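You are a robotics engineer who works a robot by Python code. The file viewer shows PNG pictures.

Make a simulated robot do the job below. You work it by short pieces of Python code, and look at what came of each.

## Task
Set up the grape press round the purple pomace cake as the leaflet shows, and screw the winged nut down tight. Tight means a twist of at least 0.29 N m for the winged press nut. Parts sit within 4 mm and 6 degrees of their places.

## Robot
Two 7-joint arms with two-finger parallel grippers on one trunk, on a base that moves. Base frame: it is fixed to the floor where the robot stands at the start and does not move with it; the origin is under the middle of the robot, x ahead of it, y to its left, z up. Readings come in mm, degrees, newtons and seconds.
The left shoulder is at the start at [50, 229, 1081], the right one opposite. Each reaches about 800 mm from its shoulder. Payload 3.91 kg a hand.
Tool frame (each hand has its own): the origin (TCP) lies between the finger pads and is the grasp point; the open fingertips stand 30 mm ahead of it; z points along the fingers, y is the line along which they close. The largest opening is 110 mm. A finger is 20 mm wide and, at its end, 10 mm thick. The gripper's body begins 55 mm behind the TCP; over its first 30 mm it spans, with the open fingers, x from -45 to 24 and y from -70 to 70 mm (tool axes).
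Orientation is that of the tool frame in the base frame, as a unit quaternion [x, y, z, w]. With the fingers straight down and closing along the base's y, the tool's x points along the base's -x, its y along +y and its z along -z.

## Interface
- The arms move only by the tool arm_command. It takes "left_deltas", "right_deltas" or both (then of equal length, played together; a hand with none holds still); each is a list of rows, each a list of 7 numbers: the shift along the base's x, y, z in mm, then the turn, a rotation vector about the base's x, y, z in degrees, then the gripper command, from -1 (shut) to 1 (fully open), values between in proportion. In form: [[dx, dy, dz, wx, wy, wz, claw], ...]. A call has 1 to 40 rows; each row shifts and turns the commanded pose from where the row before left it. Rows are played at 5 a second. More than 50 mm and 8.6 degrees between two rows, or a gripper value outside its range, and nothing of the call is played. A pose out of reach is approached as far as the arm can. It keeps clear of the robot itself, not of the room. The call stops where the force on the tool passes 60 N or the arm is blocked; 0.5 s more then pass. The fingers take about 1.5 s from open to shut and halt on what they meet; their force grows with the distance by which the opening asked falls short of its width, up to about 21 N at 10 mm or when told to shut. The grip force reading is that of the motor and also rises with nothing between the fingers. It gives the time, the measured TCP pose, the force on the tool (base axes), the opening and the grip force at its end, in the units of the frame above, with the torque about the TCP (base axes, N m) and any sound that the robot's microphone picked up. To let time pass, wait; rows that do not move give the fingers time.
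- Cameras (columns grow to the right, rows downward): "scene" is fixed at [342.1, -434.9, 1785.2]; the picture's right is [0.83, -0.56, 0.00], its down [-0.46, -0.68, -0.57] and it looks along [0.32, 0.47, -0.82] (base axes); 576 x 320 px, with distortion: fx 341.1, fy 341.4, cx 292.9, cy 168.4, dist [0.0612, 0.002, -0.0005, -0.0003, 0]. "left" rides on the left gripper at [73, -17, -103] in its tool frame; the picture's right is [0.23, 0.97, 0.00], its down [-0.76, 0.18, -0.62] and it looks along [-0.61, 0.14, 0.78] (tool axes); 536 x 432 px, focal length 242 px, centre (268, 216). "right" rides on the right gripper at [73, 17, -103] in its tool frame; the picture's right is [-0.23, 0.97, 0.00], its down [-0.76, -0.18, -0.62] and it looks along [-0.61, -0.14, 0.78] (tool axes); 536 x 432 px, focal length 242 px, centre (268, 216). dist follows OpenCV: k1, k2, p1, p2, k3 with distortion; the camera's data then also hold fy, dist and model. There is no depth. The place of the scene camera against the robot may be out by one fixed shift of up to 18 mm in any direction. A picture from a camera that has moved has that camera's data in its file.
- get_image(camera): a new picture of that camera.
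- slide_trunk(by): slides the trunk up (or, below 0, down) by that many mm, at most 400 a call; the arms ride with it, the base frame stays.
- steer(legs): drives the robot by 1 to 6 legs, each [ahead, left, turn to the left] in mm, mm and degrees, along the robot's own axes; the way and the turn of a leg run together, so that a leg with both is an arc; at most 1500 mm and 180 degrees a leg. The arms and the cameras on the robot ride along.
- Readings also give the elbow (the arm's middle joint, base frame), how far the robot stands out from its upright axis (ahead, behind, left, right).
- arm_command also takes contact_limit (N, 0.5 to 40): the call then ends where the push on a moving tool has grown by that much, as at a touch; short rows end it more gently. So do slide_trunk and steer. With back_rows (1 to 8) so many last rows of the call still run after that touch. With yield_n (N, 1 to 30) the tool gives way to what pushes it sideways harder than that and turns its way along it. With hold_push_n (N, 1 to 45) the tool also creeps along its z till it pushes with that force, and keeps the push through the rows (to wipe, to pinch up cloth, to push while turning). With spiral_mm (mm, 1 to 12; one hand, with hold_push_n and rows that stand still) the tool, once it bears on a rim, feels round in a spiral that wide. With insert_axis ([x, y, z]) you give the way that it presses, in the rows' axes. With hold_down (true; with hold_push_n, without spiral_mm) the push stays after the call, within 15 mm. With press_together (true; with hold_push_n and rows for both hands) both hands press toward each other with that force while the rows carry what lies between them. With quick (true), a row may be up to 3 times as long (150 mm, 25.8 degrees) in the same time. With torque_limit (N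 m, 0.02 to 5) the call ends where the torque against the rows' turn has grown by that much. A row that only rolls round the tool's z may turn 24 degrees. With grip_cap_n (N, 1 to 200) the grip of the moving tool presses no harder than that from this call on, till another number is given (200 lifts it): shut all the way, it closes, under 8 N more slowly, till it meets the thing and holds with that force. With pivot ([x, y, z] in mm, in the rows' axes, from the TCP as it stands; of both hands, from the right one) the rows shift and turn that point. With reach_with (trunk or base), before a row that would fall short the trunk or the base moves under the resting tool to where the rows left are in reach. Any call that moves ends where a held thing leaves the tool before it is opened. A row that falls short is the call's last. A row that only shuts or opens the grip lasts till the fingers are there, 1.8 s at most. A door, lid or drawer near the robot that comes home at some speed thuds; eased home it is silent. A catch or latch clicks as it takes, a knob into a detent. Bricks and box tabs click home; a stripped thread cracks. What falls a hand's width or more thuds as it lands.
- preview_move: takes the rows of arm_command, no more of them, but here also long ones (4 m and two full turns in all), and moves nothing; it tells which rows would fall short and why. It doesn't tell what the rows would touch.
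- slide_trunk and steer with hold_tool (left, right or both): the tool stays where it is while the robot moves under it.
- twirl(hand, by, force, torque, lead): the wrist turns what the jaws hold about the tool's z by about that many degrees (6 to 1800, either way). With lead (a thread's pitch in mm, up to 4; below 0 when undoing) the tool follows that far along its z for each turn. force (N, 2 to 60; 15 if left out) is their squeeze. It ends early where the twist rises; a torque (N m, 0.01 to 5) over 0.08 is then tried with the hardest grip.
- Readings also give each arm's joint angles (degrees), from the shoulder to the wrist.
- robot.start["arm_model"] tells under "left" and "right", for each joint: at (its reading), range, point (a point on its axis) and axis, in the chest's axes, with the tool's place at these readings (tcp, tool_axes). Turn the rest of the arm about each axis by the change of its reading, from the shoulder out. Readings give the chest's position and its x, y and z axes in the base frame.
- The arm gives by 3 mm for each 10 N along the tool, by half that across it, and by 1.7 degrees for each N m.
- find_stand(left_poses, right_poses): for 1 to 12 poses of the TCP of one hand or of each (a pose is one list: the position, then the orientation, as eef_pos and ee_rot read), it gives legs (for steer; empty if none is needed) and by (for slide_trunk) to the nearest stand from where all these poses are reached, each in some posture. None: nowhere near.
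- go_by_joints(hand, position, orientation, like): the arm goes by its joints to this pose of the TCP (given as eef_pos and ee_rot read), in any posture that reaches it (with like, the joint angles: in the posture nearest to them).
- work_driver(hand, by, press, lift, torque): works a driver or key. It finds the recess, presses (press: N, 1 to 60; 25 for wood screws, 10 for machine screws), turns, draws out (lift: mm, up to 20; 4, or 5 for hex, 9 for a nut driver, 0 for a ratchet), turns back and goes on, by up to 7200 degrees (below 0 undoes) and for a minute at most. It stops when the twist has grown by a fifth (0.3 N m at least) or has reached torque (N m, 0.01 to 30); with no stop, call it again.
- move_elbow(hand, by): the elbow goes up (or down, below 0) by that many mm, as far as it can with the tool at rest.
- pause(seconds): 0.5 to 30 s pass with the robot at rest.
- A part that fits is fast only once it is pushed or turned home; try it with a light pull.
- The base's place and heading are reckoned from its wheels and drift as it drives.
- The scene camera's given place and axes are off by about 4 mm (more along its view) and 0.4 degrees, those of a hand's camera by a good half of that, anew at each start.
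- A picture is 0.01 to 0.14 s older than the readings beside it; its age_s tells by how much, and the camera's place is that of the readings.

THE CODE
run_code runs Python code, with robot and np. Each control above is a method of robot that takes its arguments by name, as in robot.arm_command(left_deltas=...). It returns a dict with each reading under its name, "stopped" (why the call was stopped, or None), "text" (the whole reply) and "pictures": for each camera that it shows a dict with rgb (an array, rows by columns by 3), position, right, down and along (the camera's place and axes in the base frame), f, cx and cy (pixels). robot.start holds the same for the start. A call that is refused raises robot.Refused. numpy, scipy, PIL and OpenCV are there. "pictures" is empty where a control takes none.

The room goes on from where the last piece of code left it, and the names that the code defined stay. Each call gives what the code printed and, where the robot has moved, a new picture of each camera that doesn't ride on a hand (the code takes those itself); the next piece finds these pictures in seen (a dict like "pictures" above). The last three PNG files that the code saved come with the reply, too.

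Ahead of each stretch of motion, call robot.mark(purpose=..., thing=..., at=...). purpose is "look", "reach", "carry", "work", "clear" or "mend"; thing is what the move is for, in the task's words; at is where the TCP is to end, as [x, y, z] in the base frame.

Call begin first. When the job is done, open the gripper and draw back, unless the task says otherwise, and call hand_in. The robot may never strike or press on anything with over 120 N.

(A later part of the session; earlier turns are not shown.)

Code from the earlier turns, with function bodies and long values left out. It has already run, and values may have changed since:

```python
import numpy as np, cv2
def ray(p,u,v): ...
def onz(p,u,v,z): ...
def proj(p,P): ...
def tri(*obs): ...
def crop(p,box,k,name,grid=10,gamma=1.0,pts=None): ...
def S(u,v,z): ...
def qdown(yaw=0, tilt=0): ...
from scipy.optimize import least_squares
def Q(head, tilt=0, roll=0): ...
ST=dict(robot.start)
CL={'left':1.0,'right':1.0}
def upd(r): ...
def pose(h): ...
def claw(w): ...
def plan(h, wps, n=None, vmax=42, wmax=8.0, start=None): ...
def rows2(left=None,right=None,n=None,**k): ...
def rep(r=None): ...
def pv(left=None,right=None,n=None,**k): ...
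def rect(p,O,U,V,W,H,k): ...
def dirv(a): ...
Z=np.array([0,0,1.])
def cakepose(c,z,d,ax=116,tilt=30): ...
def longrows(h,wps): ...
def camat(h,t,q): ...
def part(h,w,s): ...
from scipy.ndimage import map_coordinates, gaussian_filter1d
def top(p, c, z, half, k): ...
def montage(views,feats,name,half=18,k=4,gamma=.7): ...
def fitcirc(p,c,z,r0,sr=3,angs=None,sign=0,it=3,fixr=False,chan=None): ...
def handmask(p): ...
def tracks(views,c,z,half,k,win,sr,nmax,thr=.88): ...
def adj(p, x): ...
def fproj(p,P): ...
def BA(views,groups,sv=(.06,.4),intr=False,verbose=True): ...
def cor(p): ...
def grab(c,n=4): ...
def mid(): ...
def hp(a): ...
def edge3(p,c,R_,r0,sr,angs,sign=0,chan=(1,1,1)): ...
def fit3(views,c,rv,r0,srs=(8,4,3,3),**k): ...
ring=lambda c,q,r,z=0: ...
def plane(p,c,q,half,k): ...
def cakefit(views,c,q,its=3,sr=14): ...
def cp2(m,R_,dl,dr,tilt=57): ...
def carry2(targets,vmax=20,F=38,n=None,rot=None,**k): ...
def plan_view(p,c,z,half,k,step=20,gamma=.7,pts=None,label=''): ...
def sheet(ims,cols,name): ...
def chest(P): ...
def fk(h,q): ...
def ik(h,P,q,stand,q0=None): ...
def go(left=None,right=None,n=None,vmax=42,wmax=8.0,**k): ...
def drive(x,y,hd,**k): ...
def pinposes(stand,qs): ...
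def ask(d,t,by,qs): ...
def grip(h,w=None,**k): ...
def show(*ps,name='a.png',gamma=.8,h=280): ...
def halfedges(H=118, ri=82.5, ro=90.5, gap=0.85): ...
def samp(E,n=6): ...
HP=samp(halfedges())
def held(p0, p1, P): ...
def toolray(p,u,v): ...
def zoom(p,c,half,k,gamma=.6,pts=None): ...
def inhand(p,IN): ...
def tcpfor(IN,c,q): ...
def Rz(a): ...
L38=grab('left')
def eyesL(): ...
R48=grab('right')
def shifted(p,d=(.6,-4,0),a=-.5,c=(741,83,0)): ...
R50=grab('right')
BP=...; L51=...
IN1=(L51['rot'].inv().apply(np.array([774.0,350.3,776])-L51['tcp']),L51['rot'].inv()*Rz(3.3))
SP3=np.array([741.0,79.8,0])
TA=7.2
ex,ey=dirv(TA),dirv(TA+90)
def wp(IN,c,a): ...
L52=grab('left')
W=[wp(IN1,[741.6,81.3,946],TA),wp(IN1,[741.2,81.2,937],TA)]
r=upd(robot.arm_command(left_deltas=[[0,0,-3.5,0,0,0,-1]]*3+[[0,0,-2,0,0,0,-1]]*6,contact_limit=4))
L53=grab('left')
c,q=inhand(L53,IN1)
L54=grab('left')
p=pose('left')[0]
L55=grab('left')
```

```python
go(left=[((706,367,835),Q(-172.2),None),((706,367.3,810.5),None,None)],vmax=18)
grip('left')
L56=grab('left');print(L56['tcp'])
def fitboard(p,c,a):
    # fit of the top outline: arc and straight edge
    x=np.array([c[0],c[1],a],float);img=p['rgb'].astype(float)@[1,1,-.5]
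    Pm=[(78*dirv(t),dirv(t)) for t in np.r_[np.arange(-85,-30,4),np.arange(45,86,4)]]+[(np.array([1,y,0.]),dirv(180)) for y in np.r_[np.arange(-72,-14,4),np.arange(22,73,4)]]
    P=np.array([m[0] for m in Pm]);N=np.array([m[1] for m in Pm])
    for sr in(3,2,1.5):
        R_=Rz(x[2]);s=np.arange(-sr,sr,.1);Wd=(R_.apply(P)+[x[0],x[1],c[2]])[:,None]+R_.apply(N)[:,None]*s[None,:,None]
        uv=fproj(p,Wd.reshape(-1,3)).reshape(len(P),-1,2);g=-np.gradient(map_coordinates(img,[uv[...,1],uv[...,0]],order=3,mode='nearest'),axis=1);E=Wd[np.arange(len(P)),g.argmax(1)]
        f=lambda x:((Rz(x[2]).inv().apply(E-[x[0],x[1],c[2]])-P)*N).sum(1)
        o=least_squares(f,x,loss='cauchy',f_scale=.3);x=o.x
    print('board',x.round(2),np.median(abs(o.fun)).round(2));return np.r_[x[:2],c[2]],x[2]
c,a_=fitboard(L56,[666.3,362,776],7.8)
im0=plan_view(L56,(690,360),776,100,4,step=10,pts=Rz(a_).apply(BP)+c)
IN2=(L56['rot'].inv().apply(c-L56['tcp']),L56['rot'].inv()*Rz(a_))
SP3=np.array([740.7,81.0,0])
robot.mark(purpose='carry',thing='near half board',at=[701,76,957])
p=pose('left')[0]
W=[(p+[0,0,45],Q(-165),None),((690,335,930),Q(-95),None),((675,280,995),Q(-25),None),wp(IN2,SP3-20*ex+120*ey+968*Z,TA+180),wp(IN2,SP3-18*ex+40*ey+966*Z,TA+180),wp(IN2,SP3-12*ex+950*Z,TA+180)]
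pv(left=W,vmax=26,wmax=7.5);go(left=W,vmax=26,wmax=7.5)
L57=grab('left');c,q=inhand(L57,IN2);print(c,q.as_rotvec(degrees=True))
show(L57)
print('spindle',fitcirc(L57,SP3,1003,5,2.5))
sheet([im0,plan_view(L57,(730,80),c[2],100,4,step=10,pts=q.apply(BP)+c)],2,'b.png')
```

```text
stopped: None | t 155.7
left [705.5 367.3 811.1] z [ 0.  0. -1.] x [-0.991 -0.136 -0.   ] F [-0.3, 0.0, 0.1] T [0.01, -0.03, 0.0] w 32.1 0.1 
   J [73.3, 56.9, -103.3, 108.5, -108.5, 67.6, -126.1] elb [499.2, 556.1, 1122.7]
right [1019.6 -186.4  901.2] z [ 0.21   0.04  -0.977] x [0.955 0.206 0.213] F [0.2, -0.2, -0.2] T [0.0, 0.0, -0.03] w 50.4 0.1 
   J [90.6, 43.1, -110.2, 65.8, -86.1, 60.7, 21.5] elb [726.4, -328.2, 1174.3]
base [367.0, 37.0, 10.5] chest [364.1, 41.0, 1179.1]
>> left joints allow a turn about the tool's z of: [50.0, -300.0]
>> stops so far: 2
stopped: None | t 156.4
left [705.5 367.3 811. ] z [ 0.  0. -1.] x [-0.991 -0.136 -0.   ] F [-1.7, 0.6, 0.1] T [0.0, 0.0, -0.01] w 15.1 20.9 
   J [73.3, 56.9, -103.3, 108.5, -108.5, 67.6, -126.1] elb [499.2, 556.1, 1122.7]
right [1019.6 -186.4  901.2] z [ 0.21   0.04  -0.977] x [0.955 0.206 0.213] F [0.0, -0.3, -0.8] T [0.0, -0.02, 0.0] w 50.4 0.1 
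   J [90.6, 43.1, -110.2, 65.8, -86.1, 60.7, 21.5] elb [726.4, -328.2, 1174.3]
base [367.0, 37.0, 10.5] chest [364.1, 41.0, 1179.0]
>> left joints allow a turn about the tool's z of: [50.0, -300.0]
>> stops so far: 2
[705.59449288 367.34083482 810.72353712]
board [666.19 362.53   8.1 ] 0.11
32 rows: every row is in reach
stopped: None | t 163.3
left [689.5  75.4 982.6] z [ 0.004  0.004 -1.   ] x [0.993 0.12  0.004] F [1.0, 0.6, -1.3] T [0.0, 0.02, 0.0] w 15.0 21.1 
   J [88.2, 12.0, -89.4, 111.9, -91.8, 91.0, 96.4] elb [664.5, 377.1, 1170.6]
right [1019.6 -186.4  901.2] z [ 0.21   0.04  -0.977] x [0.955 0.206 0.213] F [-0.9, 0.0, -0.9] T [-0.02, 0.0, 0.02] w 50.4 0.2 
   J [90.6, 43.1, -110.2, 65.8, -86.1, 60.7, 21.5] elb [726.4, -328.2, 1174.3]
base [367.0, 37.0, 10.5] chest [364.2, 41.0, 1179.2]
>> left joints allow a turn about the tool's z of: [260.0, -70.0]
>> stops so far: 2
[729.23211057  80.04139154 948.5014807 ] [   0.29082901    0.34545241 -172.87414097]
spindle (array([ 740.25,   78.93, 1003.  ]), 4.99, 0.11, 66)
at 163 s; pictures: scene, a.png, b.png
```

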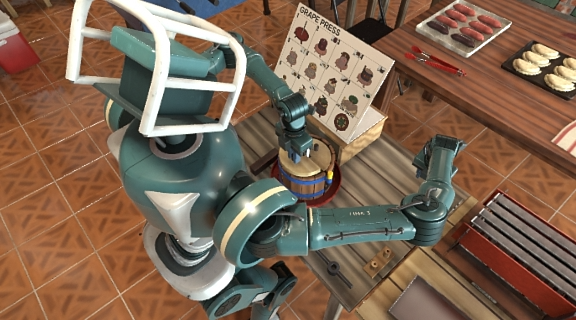

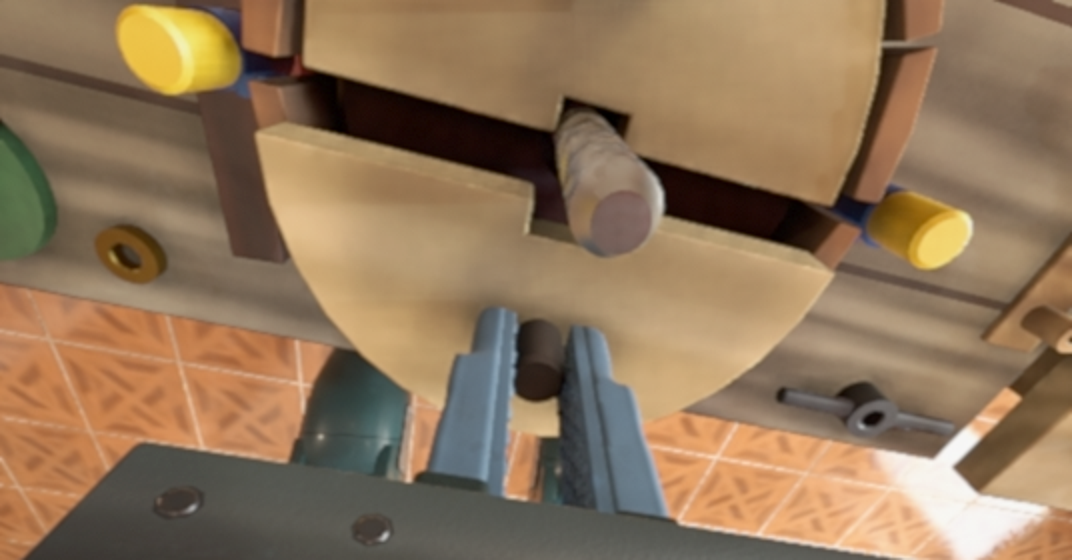

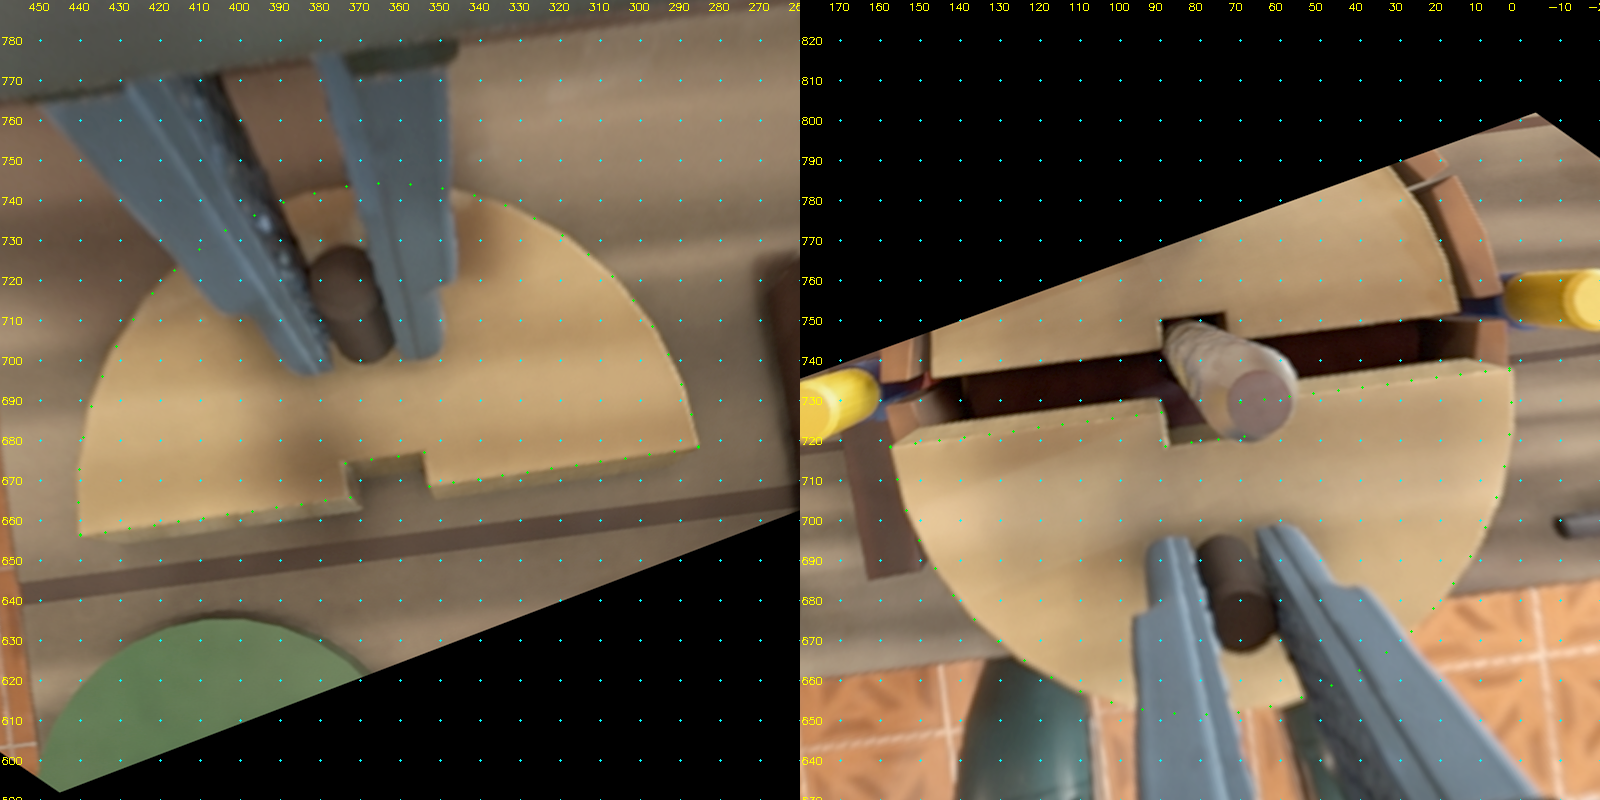

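```python
W=[wp(IN2,[739.2,78.4,945],TA+180),wp(IN2,[739.6,78.4,938],TA+180)]
go(left=W,n=4)
r=upd(robot.arm_command(left_deltas=[[0,0,-3.5,0,0,0,-1]]*3+[[0,0,-2,0,0,0,-1]]*6,contact_limit=4));rep(r)
L58=grab('left');c,q=inhand(L58,IN2);print(c,q.as_rotvec(degrees=True))
show(L58)
sheet([plan_view(L58,(730,80),c[2],100,4,step=10,pts=q.apply(BP)+c)],1,'b.png')
sheet([plan_view(p,(665,230),793,80,4,step=10,label=n) for n,p in(('R48',R48),('L55',L55),('L38',L38))]+[plan_view(R50,(1060,-195),793,80,4,step=10,label='R50')],2,'c.png')
```

```text
stopped: None | t 164.4
left [700.8  73.9 973.4] z [ 0.004  0.004 -1.   ] x [0.993 0.12  0.004] F [0.4, -0.4, -1.1] T [-0.02, -0.01, -0.02] w 15.0 20.6 
   J [87.3, 11.5, -90.3, 109.5, -92.9, 90.2, 94.6] elb [667.8, 371.9, 1165.6]
right [1019.6 -186.5  901.1] z [ 0.21   0.04  -0.977] x [0.955 0.206 0.213] F [1.0, -0.6, -0.9] T [0.0, -0.01, -0.01] w 50.4 0.2 
   J [90.6, 43.1, -110.2, 65.8, -86.1, 60.7, 21.5] elb [726.4, -328.2, 1174.3]
base [367.0, 37.0, 10.5] chest [364.2, 41.0, 1179.2]
>> left joints allow a turn about the tool's z of: [260.0, -80.0]
>> stops so far: 2
stopped: stopped in row 8 (left hand): the force on the tool changed by as much as was asked; the commanded pose now lies on the row's line, as far along as the tool got | t 166.6
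left [701.3  73.1 957.9] z [-0.002 -0.002 -1.   ] x [ 0.993  0.12  -0.002] F [-0.6, -0.4, 0.0] T [0.08, -0.03, 0.04] w 15.0 21.1 
   J [85.8, 11.6, -91.7, 109.0, -94.7, 88.8, 94.1] elb [665.2, 373.0, 1152.9]
right [1019.5 -186.4  901.1] z [ 0.21   0.04  -0.977] x [0.955 0.206 0.213] F [0.7, 0.2, 0.6] T [0.03, 0.0, 0.0] w 50.4 0.0 
   J [90.6, 43.1, -110.2, 65.8, -86.1, 60.7, 21.4] elb [726.4, -328.2, 1174.3]
base [367.0, 37.0, 10.5] chest [364.1, 41.0, 1179.2]
>> left joints allow a turn about the tool's z of: [260.0, -80.0]
>> stops so far: 2
>> stopped in row 8 (left hand): the force on the tool changed by as much as was asked; the commanded pose now lies on the row's line, as far along as the tool got
[740.9589743   77.23743932 923.48156523] [-6.56938429e-02 -2.21656334e-01 -1.72883149e+02]
at 167 s; pictures: scene, a.png, b.png, c.png
```

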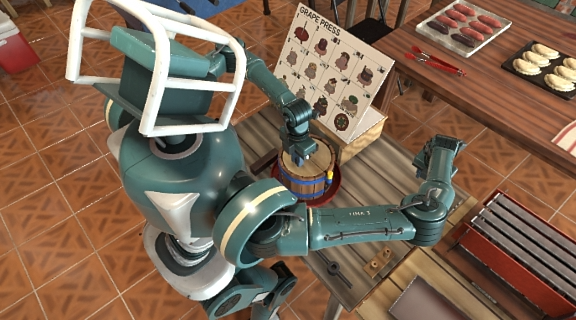

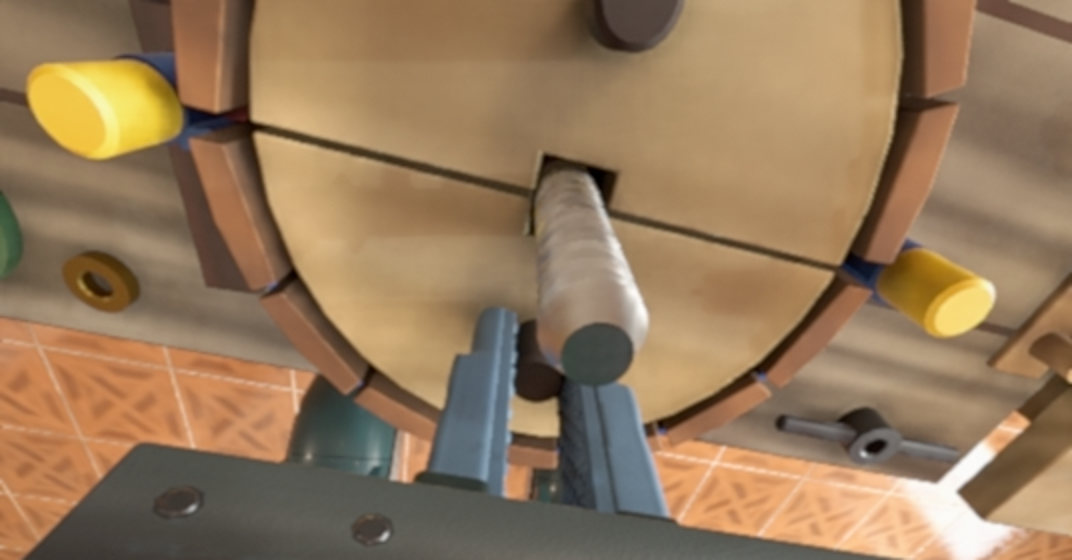

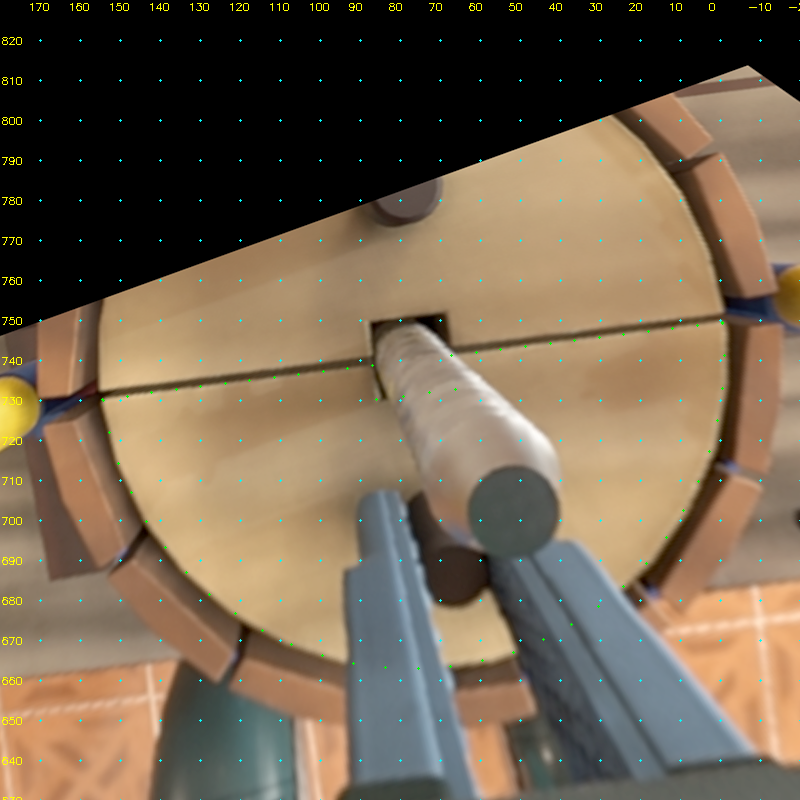

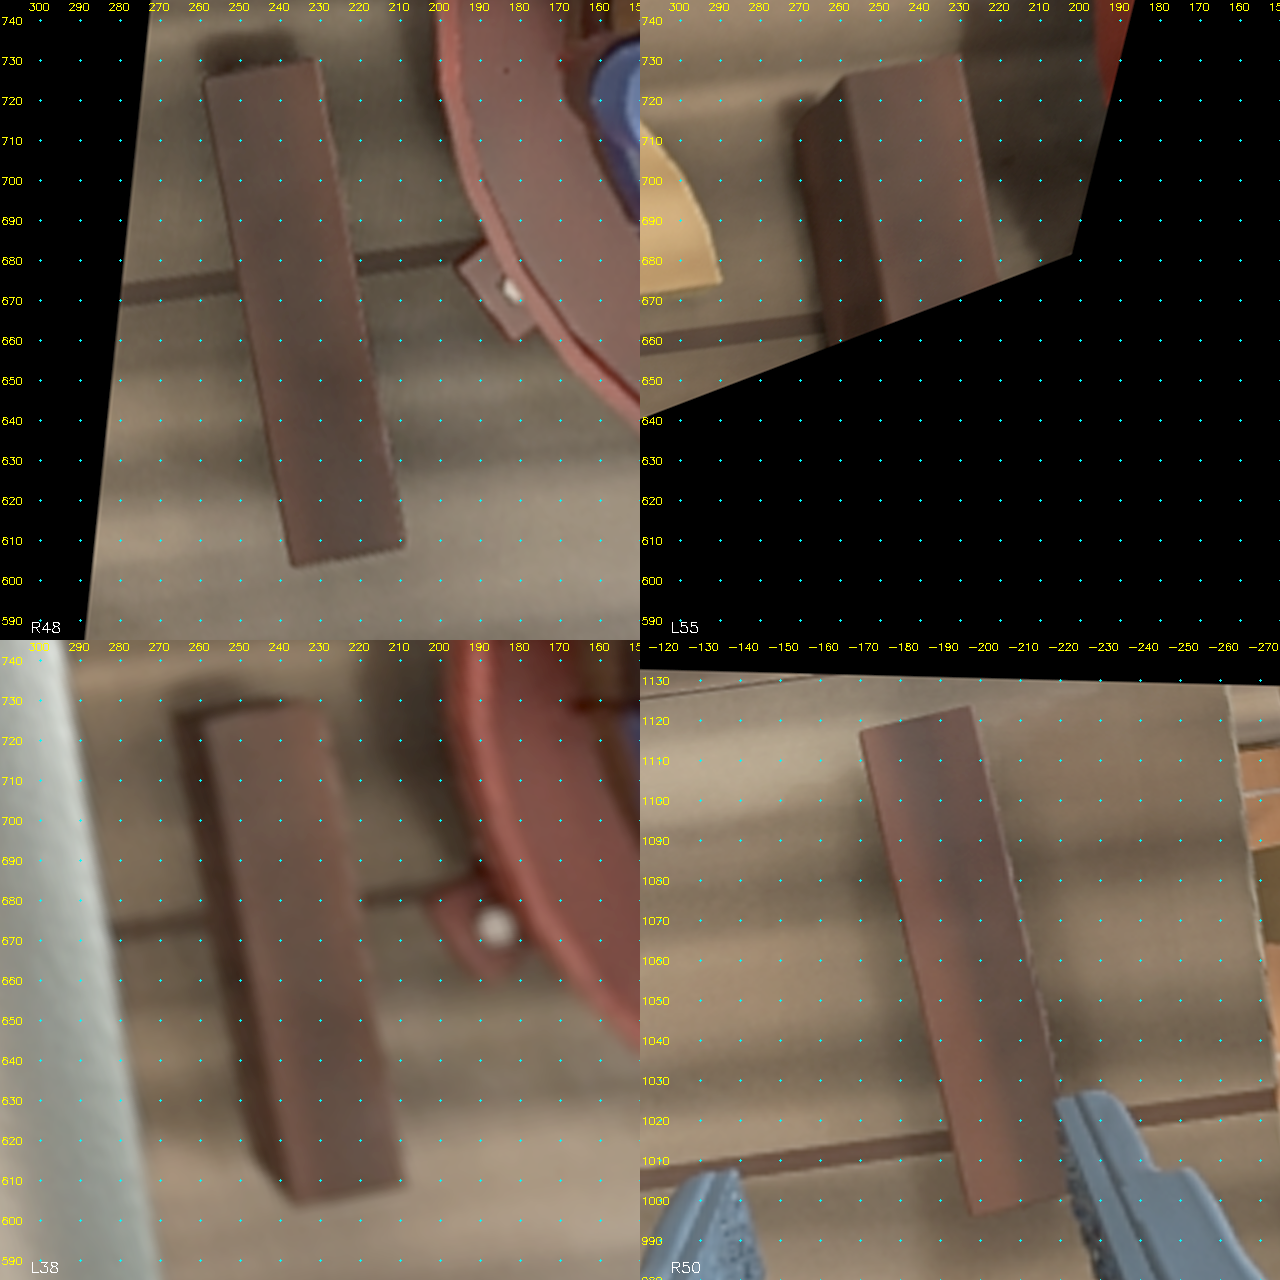

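```python
robot.mark(purpose='clear',thing='near half board',at=[701,75,990])
grip('left',32)
L59=grab('left')
B1=np.array([667,233.9,794]);B2=np.array([1060,-197.8,794])
g1=B1-20.3*dirv(10.2)+12.5*Z
q2=Q(13,11);g2=B2-20.5*dirv(13)-9*Z-21.5*q2.apply(Z)
robot.mark(purpose='reach',thing='wooden blocks',at=[float(v) for v in g1])
p=pose('left')[0]
WL=[(p+[-1,0,28],None,None),((672,150,1000),Q(9),claw(44)),((648,236,950),Q(10.2),claw(48)),(g1+[0,3,50],None,None)]
WR=[(g2-45*q2.apply(Z),q2,None)]
pv(left=WL+[(g1,None,None)],right=WR+[(g2,None,None)])
go(left=WL,right=WR,vmax=30)
L60=grab('left');R60=grab('right');print(L60['tcp'],g1,R60['tcp'],g2)
KP=samp([(np.array(a,float),np.array(b,float)) for a,b in(([62,14.2,0],[62,-14.2,0]),([62,-14.2,0],[-62,-14.2,0]),([-62,-14.2,0],[-62,14.2,0]),([-62,14.2,0],[62,14.2,0]))])
sheet([plan_view(L60,B1,794,75,5,step=10,pts=Rz(10.2).apply(KP)+B1),plan_view(R60,B2,794,75,5,step=10,pts=Rz(13).apply(KP)+B2)],2,'b.png')
show(L59,L60)
```

```text
stopped: None | t 167.1
left [701.3  73.1 957.9] z [ 0.    -0.002 -1.   ] x [ 0.993  0.12  -0.   ] F [-0.4, 0.0, 0.3] T [0.0, 0.02, 0.02] w 32.1 0.0 
   J [85.8, 11.6, -91.7, 109.1, -94.7, 88.9, 94.2] elb [665.2, 373.0, 1152.9]
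right [1019.6 -186.4  901.2] z [ 0.21   0.04  -0.977] x [0.955 0.206 0.213] F [-0.4, -0.4, 0.2] T [-0.01, -0.01, -0.02] w 50.4 0.0 
   J [90.6, 43.1, -110.2, 65.8, -86.1, 60.7, 21.4] elb [726.4, -328.2, 1174.3]
base [367.0, 37.0, 10.5] chest [364.1, 41.0, 1179.2]
>> left joints allow a turn about the tool's z of: [260.0, -80.0]
>> stops so far: 2
11 rows: every row is in reach
stopped: None | t 170.1
left [644.5 234.1 855.1] z [-0.004 -0.    -1.   ] x [ 0.983  0.183 -0.004] F [-0.4, 0.2, 0.0] T [0.02, 0.02, -0.01] w 47.1 0.0 
   J [72.7, 44.2, -100.6, 127.0, -113.6, 79.9, 86.3] elb [555.4, 514.0, 1104.8]
right [1028.  -205.3  849.9] z [ 0.188  0.05  -0.981] x [0.955 0.225 0.195] F [0.3, 0.5, -0.2] T [0.0, -0.02, 0.02] w 50.4 0.1 
   J [83.4, 40.4, -108.7, 55.8, -83.2, 57.2, 12.8] elb [733.7, -314.3, 1144.9]
base [367.0, 37.0, 10.5] chest [364.2, 41.0, 1179.5]
>> left joints allow a turn about the tool's z of: [270.0, -90.0]
>> right joints allow a turn about the tool's z of: [160.0, -180.0]
>> stops so far: 2
[645.05652684 233.40879128 855.34573531] [647.02082916 230.30517977 806.5       ] [1028.08070325 -205.62079323  849.48120903] [1036.02816435 -203.33433433  806.10498444]
at 170 s; pictures: scene, b.png, a.png
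```

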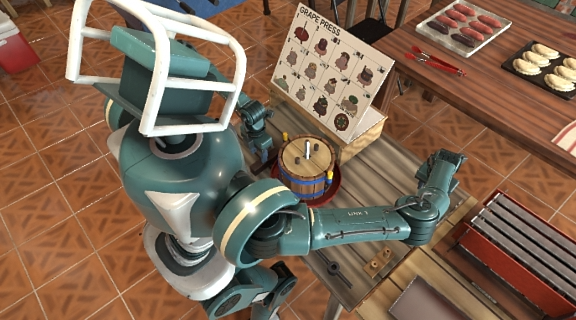

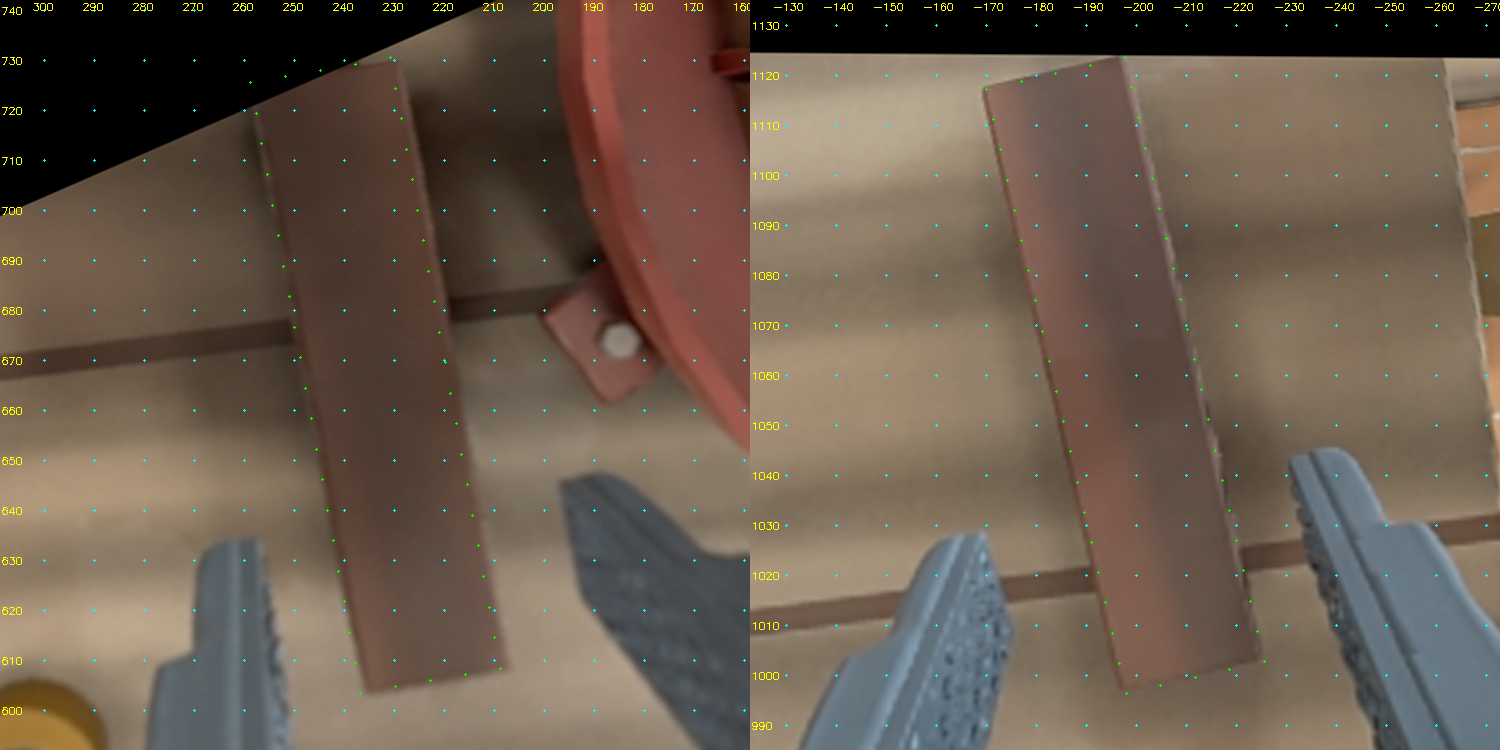

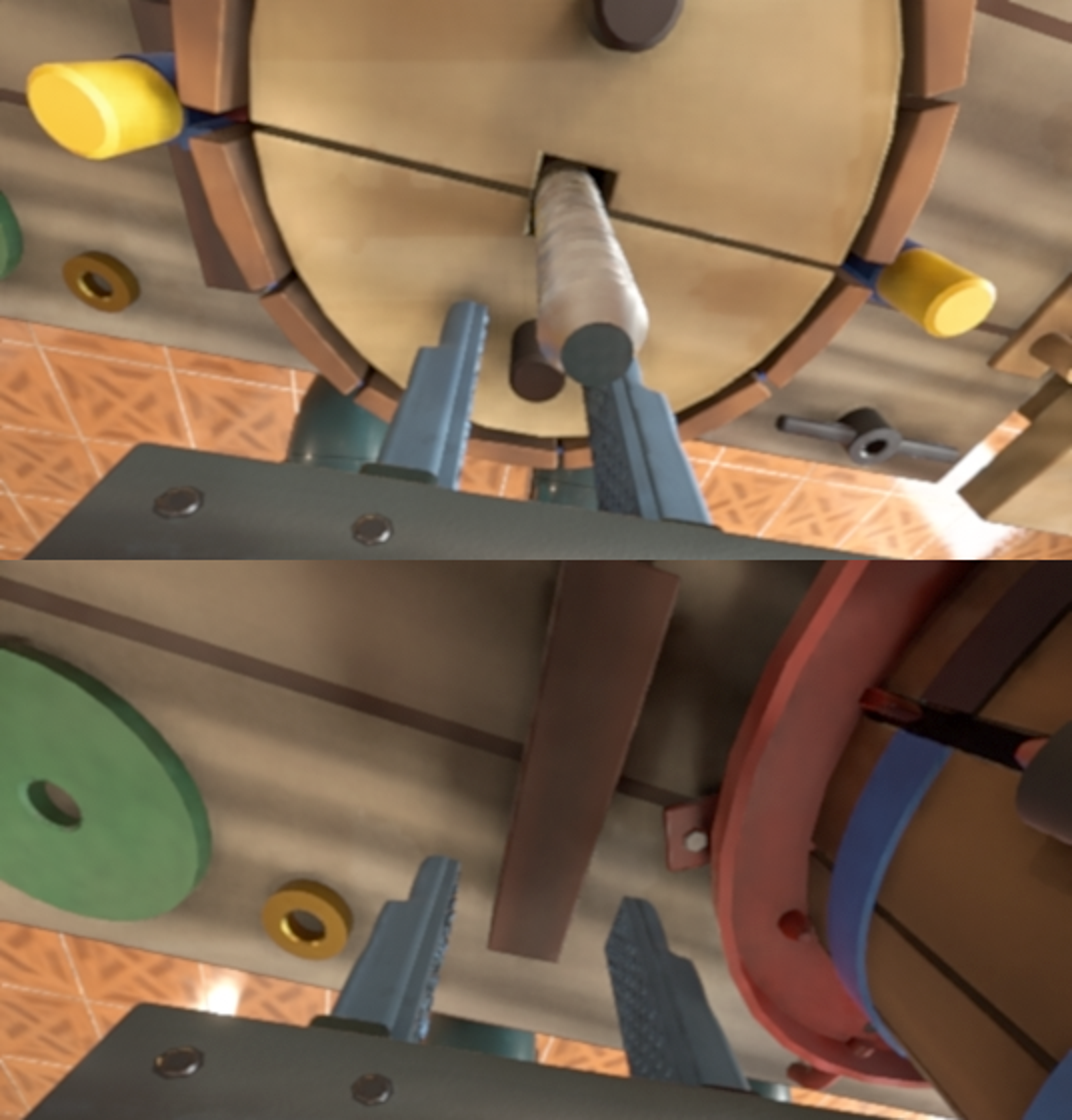

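```python
B1=np.array([667,232.7,794]);B2=np.array([1060.6,-197.3,794])
g1=B1-20.3*dirv(10.2)+12.5*Z;g2=B2-20.5*dirv(13)-9*Z-21.5*q2.apply(Z)
go(left=[(g1,Q(10.2),None)],right=[(g2,q2,None)],vmax=16)
r=upd(robot.arm_command(left_deltas=[[0,0,0,0,0,0,-1]],right_deltas=[[0,0,0,0,0,0,-1]]));CL.update(left=-1,right=-1);rep(r)
L61=grab('left');R61=grab('right');print(L61['tcp']-g1,R61['tcp']-g2)
def blockin(p,B,a):
    o=p['rot'].inv().apply(B-p['tcp']);o[1]=0;return (o,p['rot'].inv()*Rz(a))
IB1=blockin(L61,B1,10.2);IB2=blockin(R61,B2,13);print(IB1[0],IB2[0])
sheet([plan_view(L61,B1,794,75,5,step=10,pts=Rz(10.2).apply(KP)+inhand(L61,IB1)[0]),plan_view(R61,B2,794,75,5,step=10,pts=Rz(13).apply(KP)+inhand(R61,IB2)[0])],2,'c.png')
if ST['left_grip_force']>15 and ST['right_grip_force']>15:
    SP3=np.array([740.6,79.3,0])
    robot.mark(purpose='carry',thing='left wooden block',at=[717,106,968])
    pl,pr=pose('left')[0],pose('right')[0]
    WL=[(pl+[0,3,50],None,None),(pl+[15,2,175],None,None),wp(IB1,SP3+125*ey-30*ex+990*Z,TA),wp(IB1,SP3+48*ey+975*Z,TA)]
    WR=[(pr+[-8,0,45],None,None),((950,-185,920),None,None),((870,-160,985),Q(TA,11),None)]
    go(left=WL,right=WR,vmax=24)
    L62=grab('left');R62=grab('right')
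    c,q=inhand(L62,IB1);c2,qq=inhand(R62,IB2);print(c,q.as_rotvec(degrees=True))
    print('spindle',fitcirc(L62,SP3,1003,5,2.5))
    sheet([plan_view(L62,c,c[2],75,5,step=10,pts=q.apply(KP)+c),plan_view(R62,c2,c2[2],75,5,step=10,pts=qq.apply(KP)+c2)],2,'b.png')
    show(L62,R62)
```

```text
stopped: None | t 171.6
left [648.2 230.9 808.2] z [ 0.006  0.001 -1.   ] x [0.984 0.175 0.006] F [-0.2, 0.3, 0.1] T [0.0, -0.01, -0.01] w 47.1 0.0 
   J [67.2, 41.7, -103.5, 121.5, -120.6, 75.8, 85.6] elb [555.5, 503.4, 1077.7]
right [1035.2 -202.8  804.8] z [ 0.18   0.04  -0.983] x [0.959 0.216 0.184] F [-0.2, 0.4, -0.4] T [0.0, 0.02, -0.02] w 50.4 0.1 
   J [77.2, 34.5, -107.4, 44.7, -81.3, 54.7, 8.1] elb [736.1, -288.0, 1115.6]
base [367.0, 37.0, 10.5] chest [364.2, 41.1, 1179.4]
>> left joints allow a turn about the tool's z of: [270.0, -130.0]
>> right joints allow a turn about the tool's z of: [160.0, -180.0]
>> stops so far: 2
stopped: None | t 172.4
left [647.7 230.6 808.3] z [ 0.006  0.001 -1.   ] x [0.984 0.175 0.006] F [0.2, 0.9, 0.7] T [0.03, -0.03, 0.04] w 29.5 21.8 
   J [67.2, 41.6, -103.4, 121.6, -120.7, 75.9, 85.7] elb [555.5, 503.4, 1077.7]
right [1035.2 -202.7  805. ] z [ 0.18   0.04  -0.983] x [0.959 0.216 0.184] F [-0.1, -0.3, -0.2] T [-0.03, -0.01, 0.0] w 29.5 20.7 
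   J [77.3, 34.5, -107.4, 44.8, -81.3, 54.6, 8.2] elb [736.1, -288.0, 1115.6]
base [367.0, 37.0, 10.5] chest [364.1, 41.0, 1179.4]
>> left joints allow a turn about the tool's z of: [270.0, -130.0]
>> right joints allow a turn about the tool's z of: [160.0, -180.0]
>> stops so far: 2
[1.28440319 1.26517963 1.21456866] [-0.70499601  0.00287071 -0.21082645]
[18.72002024  0.         13.84444851] [22.64645198  0.         16.37535303]
stopped: None | t 175.8
left [715.2 124.8 987.4] z [-0.     0.002 -1.   ] x [0.992 0.124 0.   ] F [0.3, -0.6, -0.7] T [-0.02, 0.01, -0.01] w 29.7 21.0 
   J [87.6, 20.4, -87.9, 111.8, -91.7, 92.1, 88.3] elb [646.8, 417.8, 1167.5]
right [ 869.2 -159.7  987. ] z [ 0.192  0.021 -0.981] x [0.972 0.132 0.193] F [-1.0, 0.6, -1.2] T [-0.03, 0.03, 0.03] w 29.3 20.8 
   J [105.8, 61.4, -110.7, 110.9, -94.6, 74.4, 52.4] elb [661.8, -406.9, 1216.6]
base [367.0, 37.0, 10.5] chest [363.5, 40.0, 1181.3]
>> left joints allow a turn about the tool's z of: [260.0, -80.0]
>> right joints allow a turn about the tool's z of: [120.0, -220.0]
>> stops so far: 2
[734.08893364 127.12775473 973.93896254] [0.08097897 0.33624246 7.34003191]
spindle (array([ 740.51,   79.87, 1003.  ]), 5.03, 0.11, 67)
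at 176 s; pictures: scene, c.png, b.png, a.png
```

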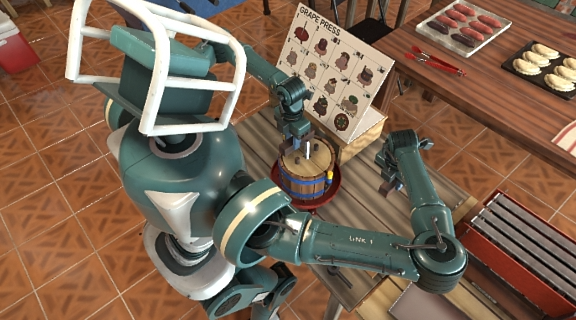

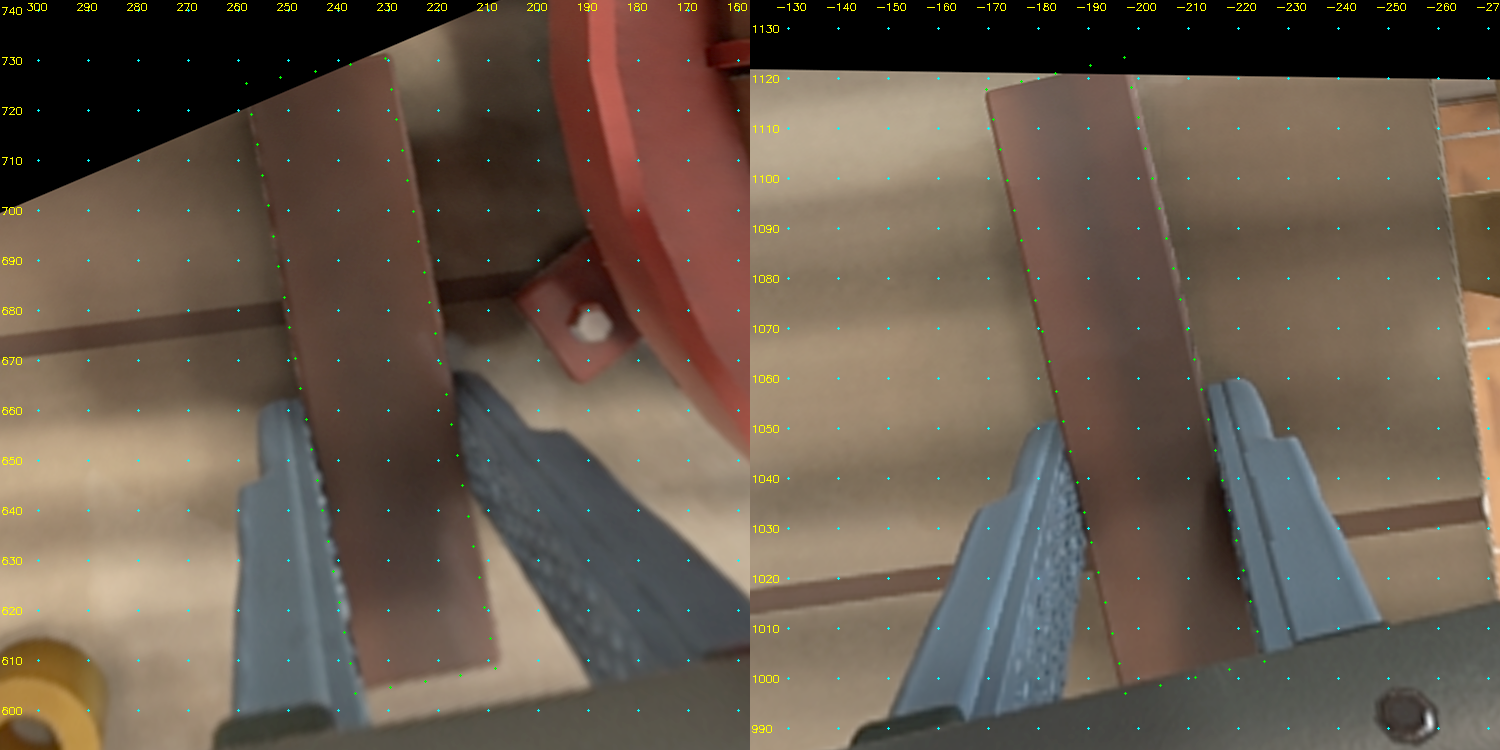

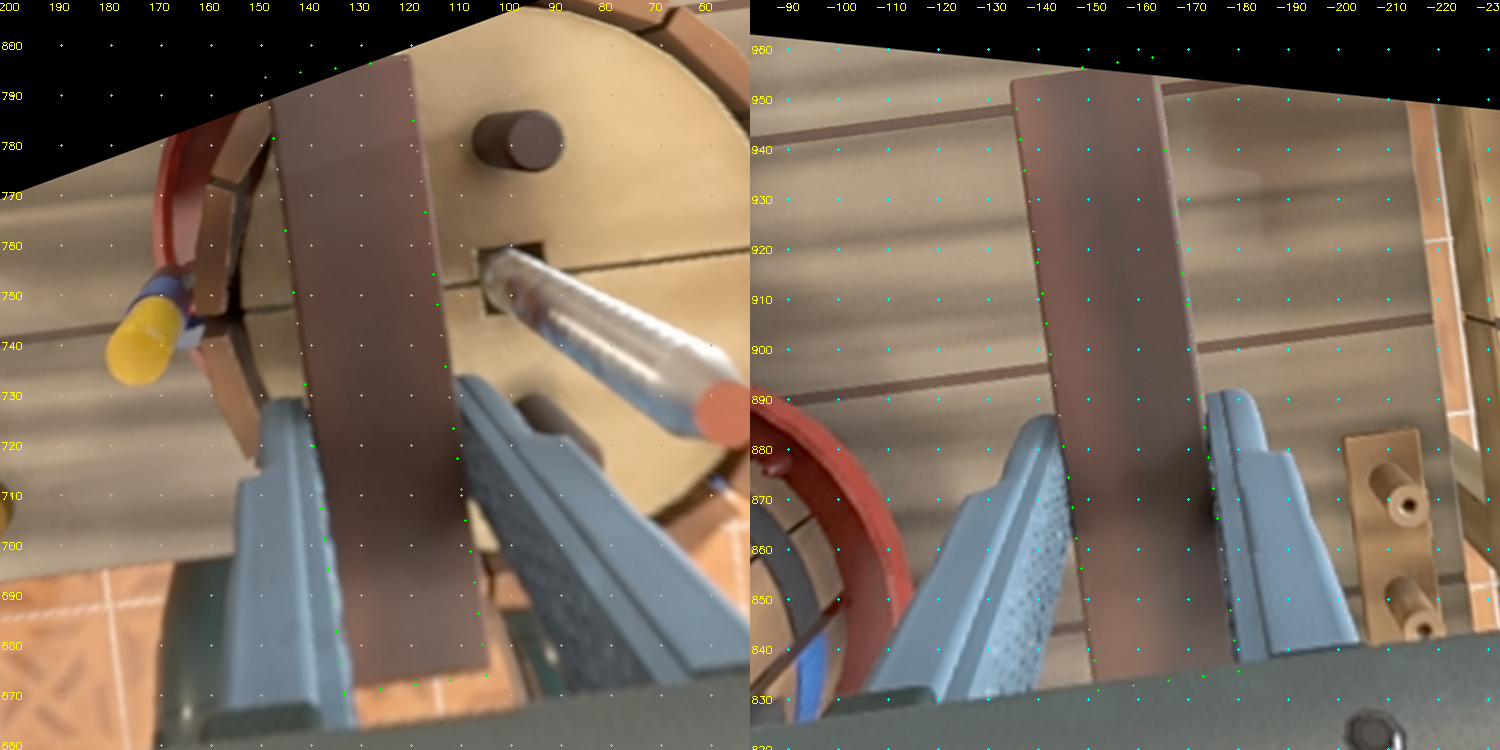

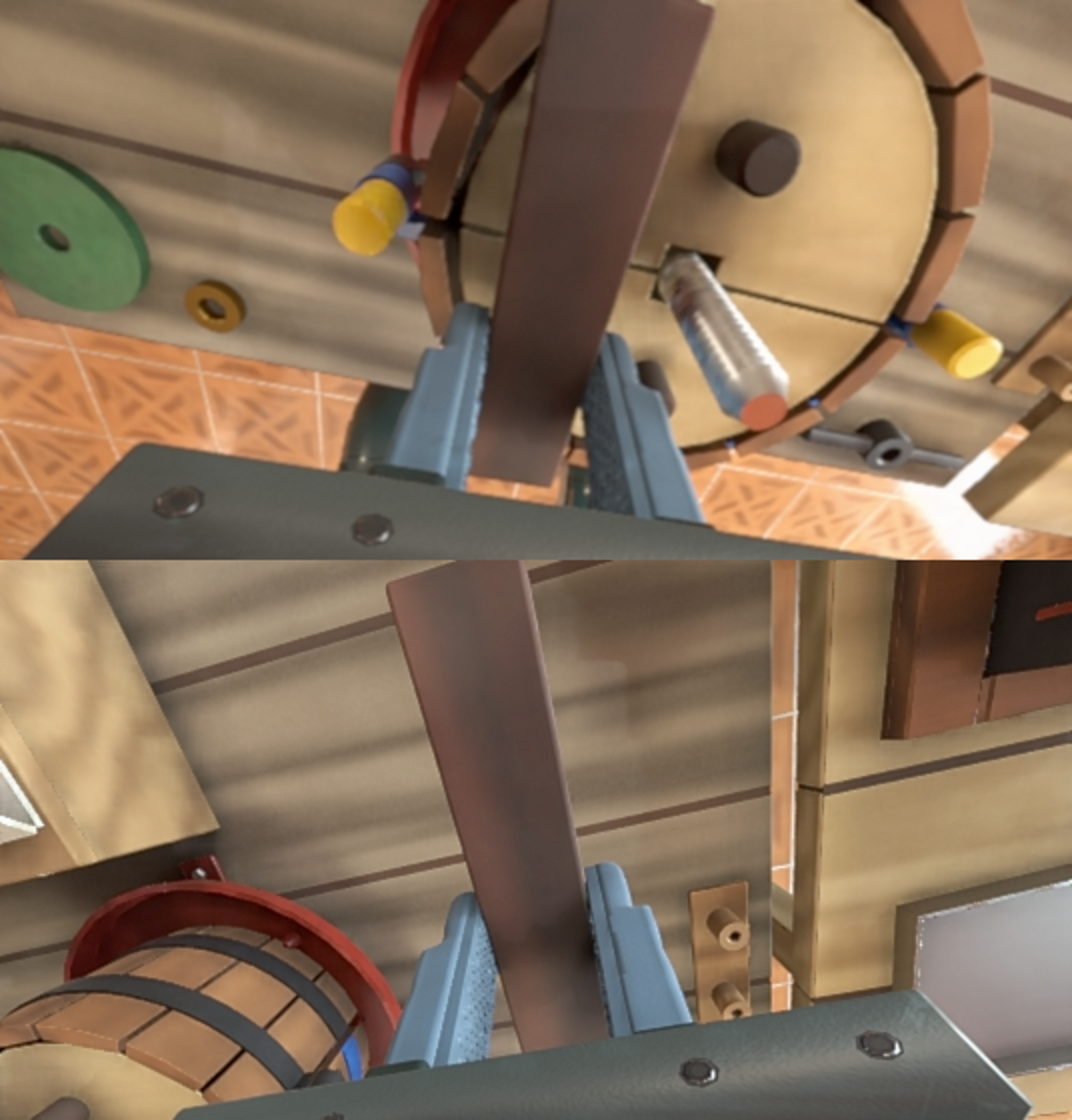

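```python
IB1[0][0]+=1.0
SP3=np.array([740.6,79.7,0])
go(left=[wp(IB1,SP3+31*ey+970*Z-.2*ex,TA),wp(IB1,SP3+30*ey+965*Z-.2*ex,TA)],n=4)
r=upd(robot.arm_command(left_deltas=[[0,0,-3,0,0,0,-1]]*2+[[0,0,-2,0,0,0,-1]]*5,contact_limit=4));rep(r)
L63=grab('left');c,q=inhand(L63,IB1);print(c,q.as_rotvec(degrees=True))
sp=fitcirc(L63,SP3,1003,5,2.5);print('spindle',sp,(c-sp[0])@ex,(c-sp[0])@ey)
sheet([plan_view(L63,SP3,c[2],90,4,step=10,pts=q.apply(KP)+c),plan_view(L63,SP3,923.5,90,4,step=10,pts=np.vstack([q.apply(KP)+[c[0],c[1],923.5],Rz(TA).apply(BP)+SP3+923.5*Z]))],2,'b.png')
show(L63)
```

```text
stopped: None | t 177.0
left [716.8 107.9 979.8] z [ 0.006 -0.002 -1.   ] x [0.992 0.126 0.006] F [0.5, 0.5, -1.5] T [0.01, 0.04, -0.03] w 29.7 20.8 
   J [86.7, 17.4, -88.7, 110.0, -93.2, 91.1, 89.5] elb [655.8, 401.5, 1163.1]
right [ 869.5 -159.7  986.8] z [ 0.192  0.021 -0.981] x [0.972 0.132 0.193] F [0.5, -0.2, -1.4] T [0.01, 0.02, -0.01] w 29.3 20.5 
   J [105.7, 61.4, -110.7, 110.8, -94.6, 74.3, 52.3] elb [661.8, -406.9, 1216.6]
base [367.0, 37.0, 10.5] chest [363.5, 40.1, 1181.3]
>> left joints allow a turn about the tool's z of: [260.0, -80.0]
>> stops so far: 2
stopped: stopped in row 5 (left hand): the force on the tool changed by as much as was asked; the commanded pose now lies on the row's line, as far along as the tool got | t 178.4
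left [718.  106.4 973.9] z [ 0.004 -0.004 -1.   ] x [0.992 0.126 0.004] F [-0.3, -0.1, 0.2] T [-0.01, 0.02, -0.03] w 29.7 20.9 
   J [86.1, 17.3, -89.3, 109.8, -93.9, 90.6, 89.4] elb [654.4, 399.8, 1160.7]
right [ 869.4 -159.7  986.8] z [ 0.192  0.021 -0.981] x [0.972 0.132 0.193] F [-0.1, -0.4, -1.9] T [0.04, 0.04, 0.0] w 29.3 21.2 
   J [105.7, 61.4, -110.7, 110.8, -94.6, 74.4, 52.3] elb [658.3, -406.6, 1216.9]
base [367.0, 37.0, 10.5] chest [363.4, 40.0, 1181.3]
>> left joints allow a turn about the tool's z of: [260.0, -80.0]
>> stops so far: 2
>> stopped in row 5 (left hand): the force on the tool changed by as much as was asked; the commanded pose now lies on the row's line, as far along as the tool got
[737.27898936 108.64944662 959.91700468] [-0.2418073   0.09722675  7.38781997]
spindle (array([ 740.1 ,   78.37, 1003.  ]), 5.32, 0.19, 72) 0.9962548253514468 30.39425052332949
at 178 s; pictures: scene, b.png, a.png
```

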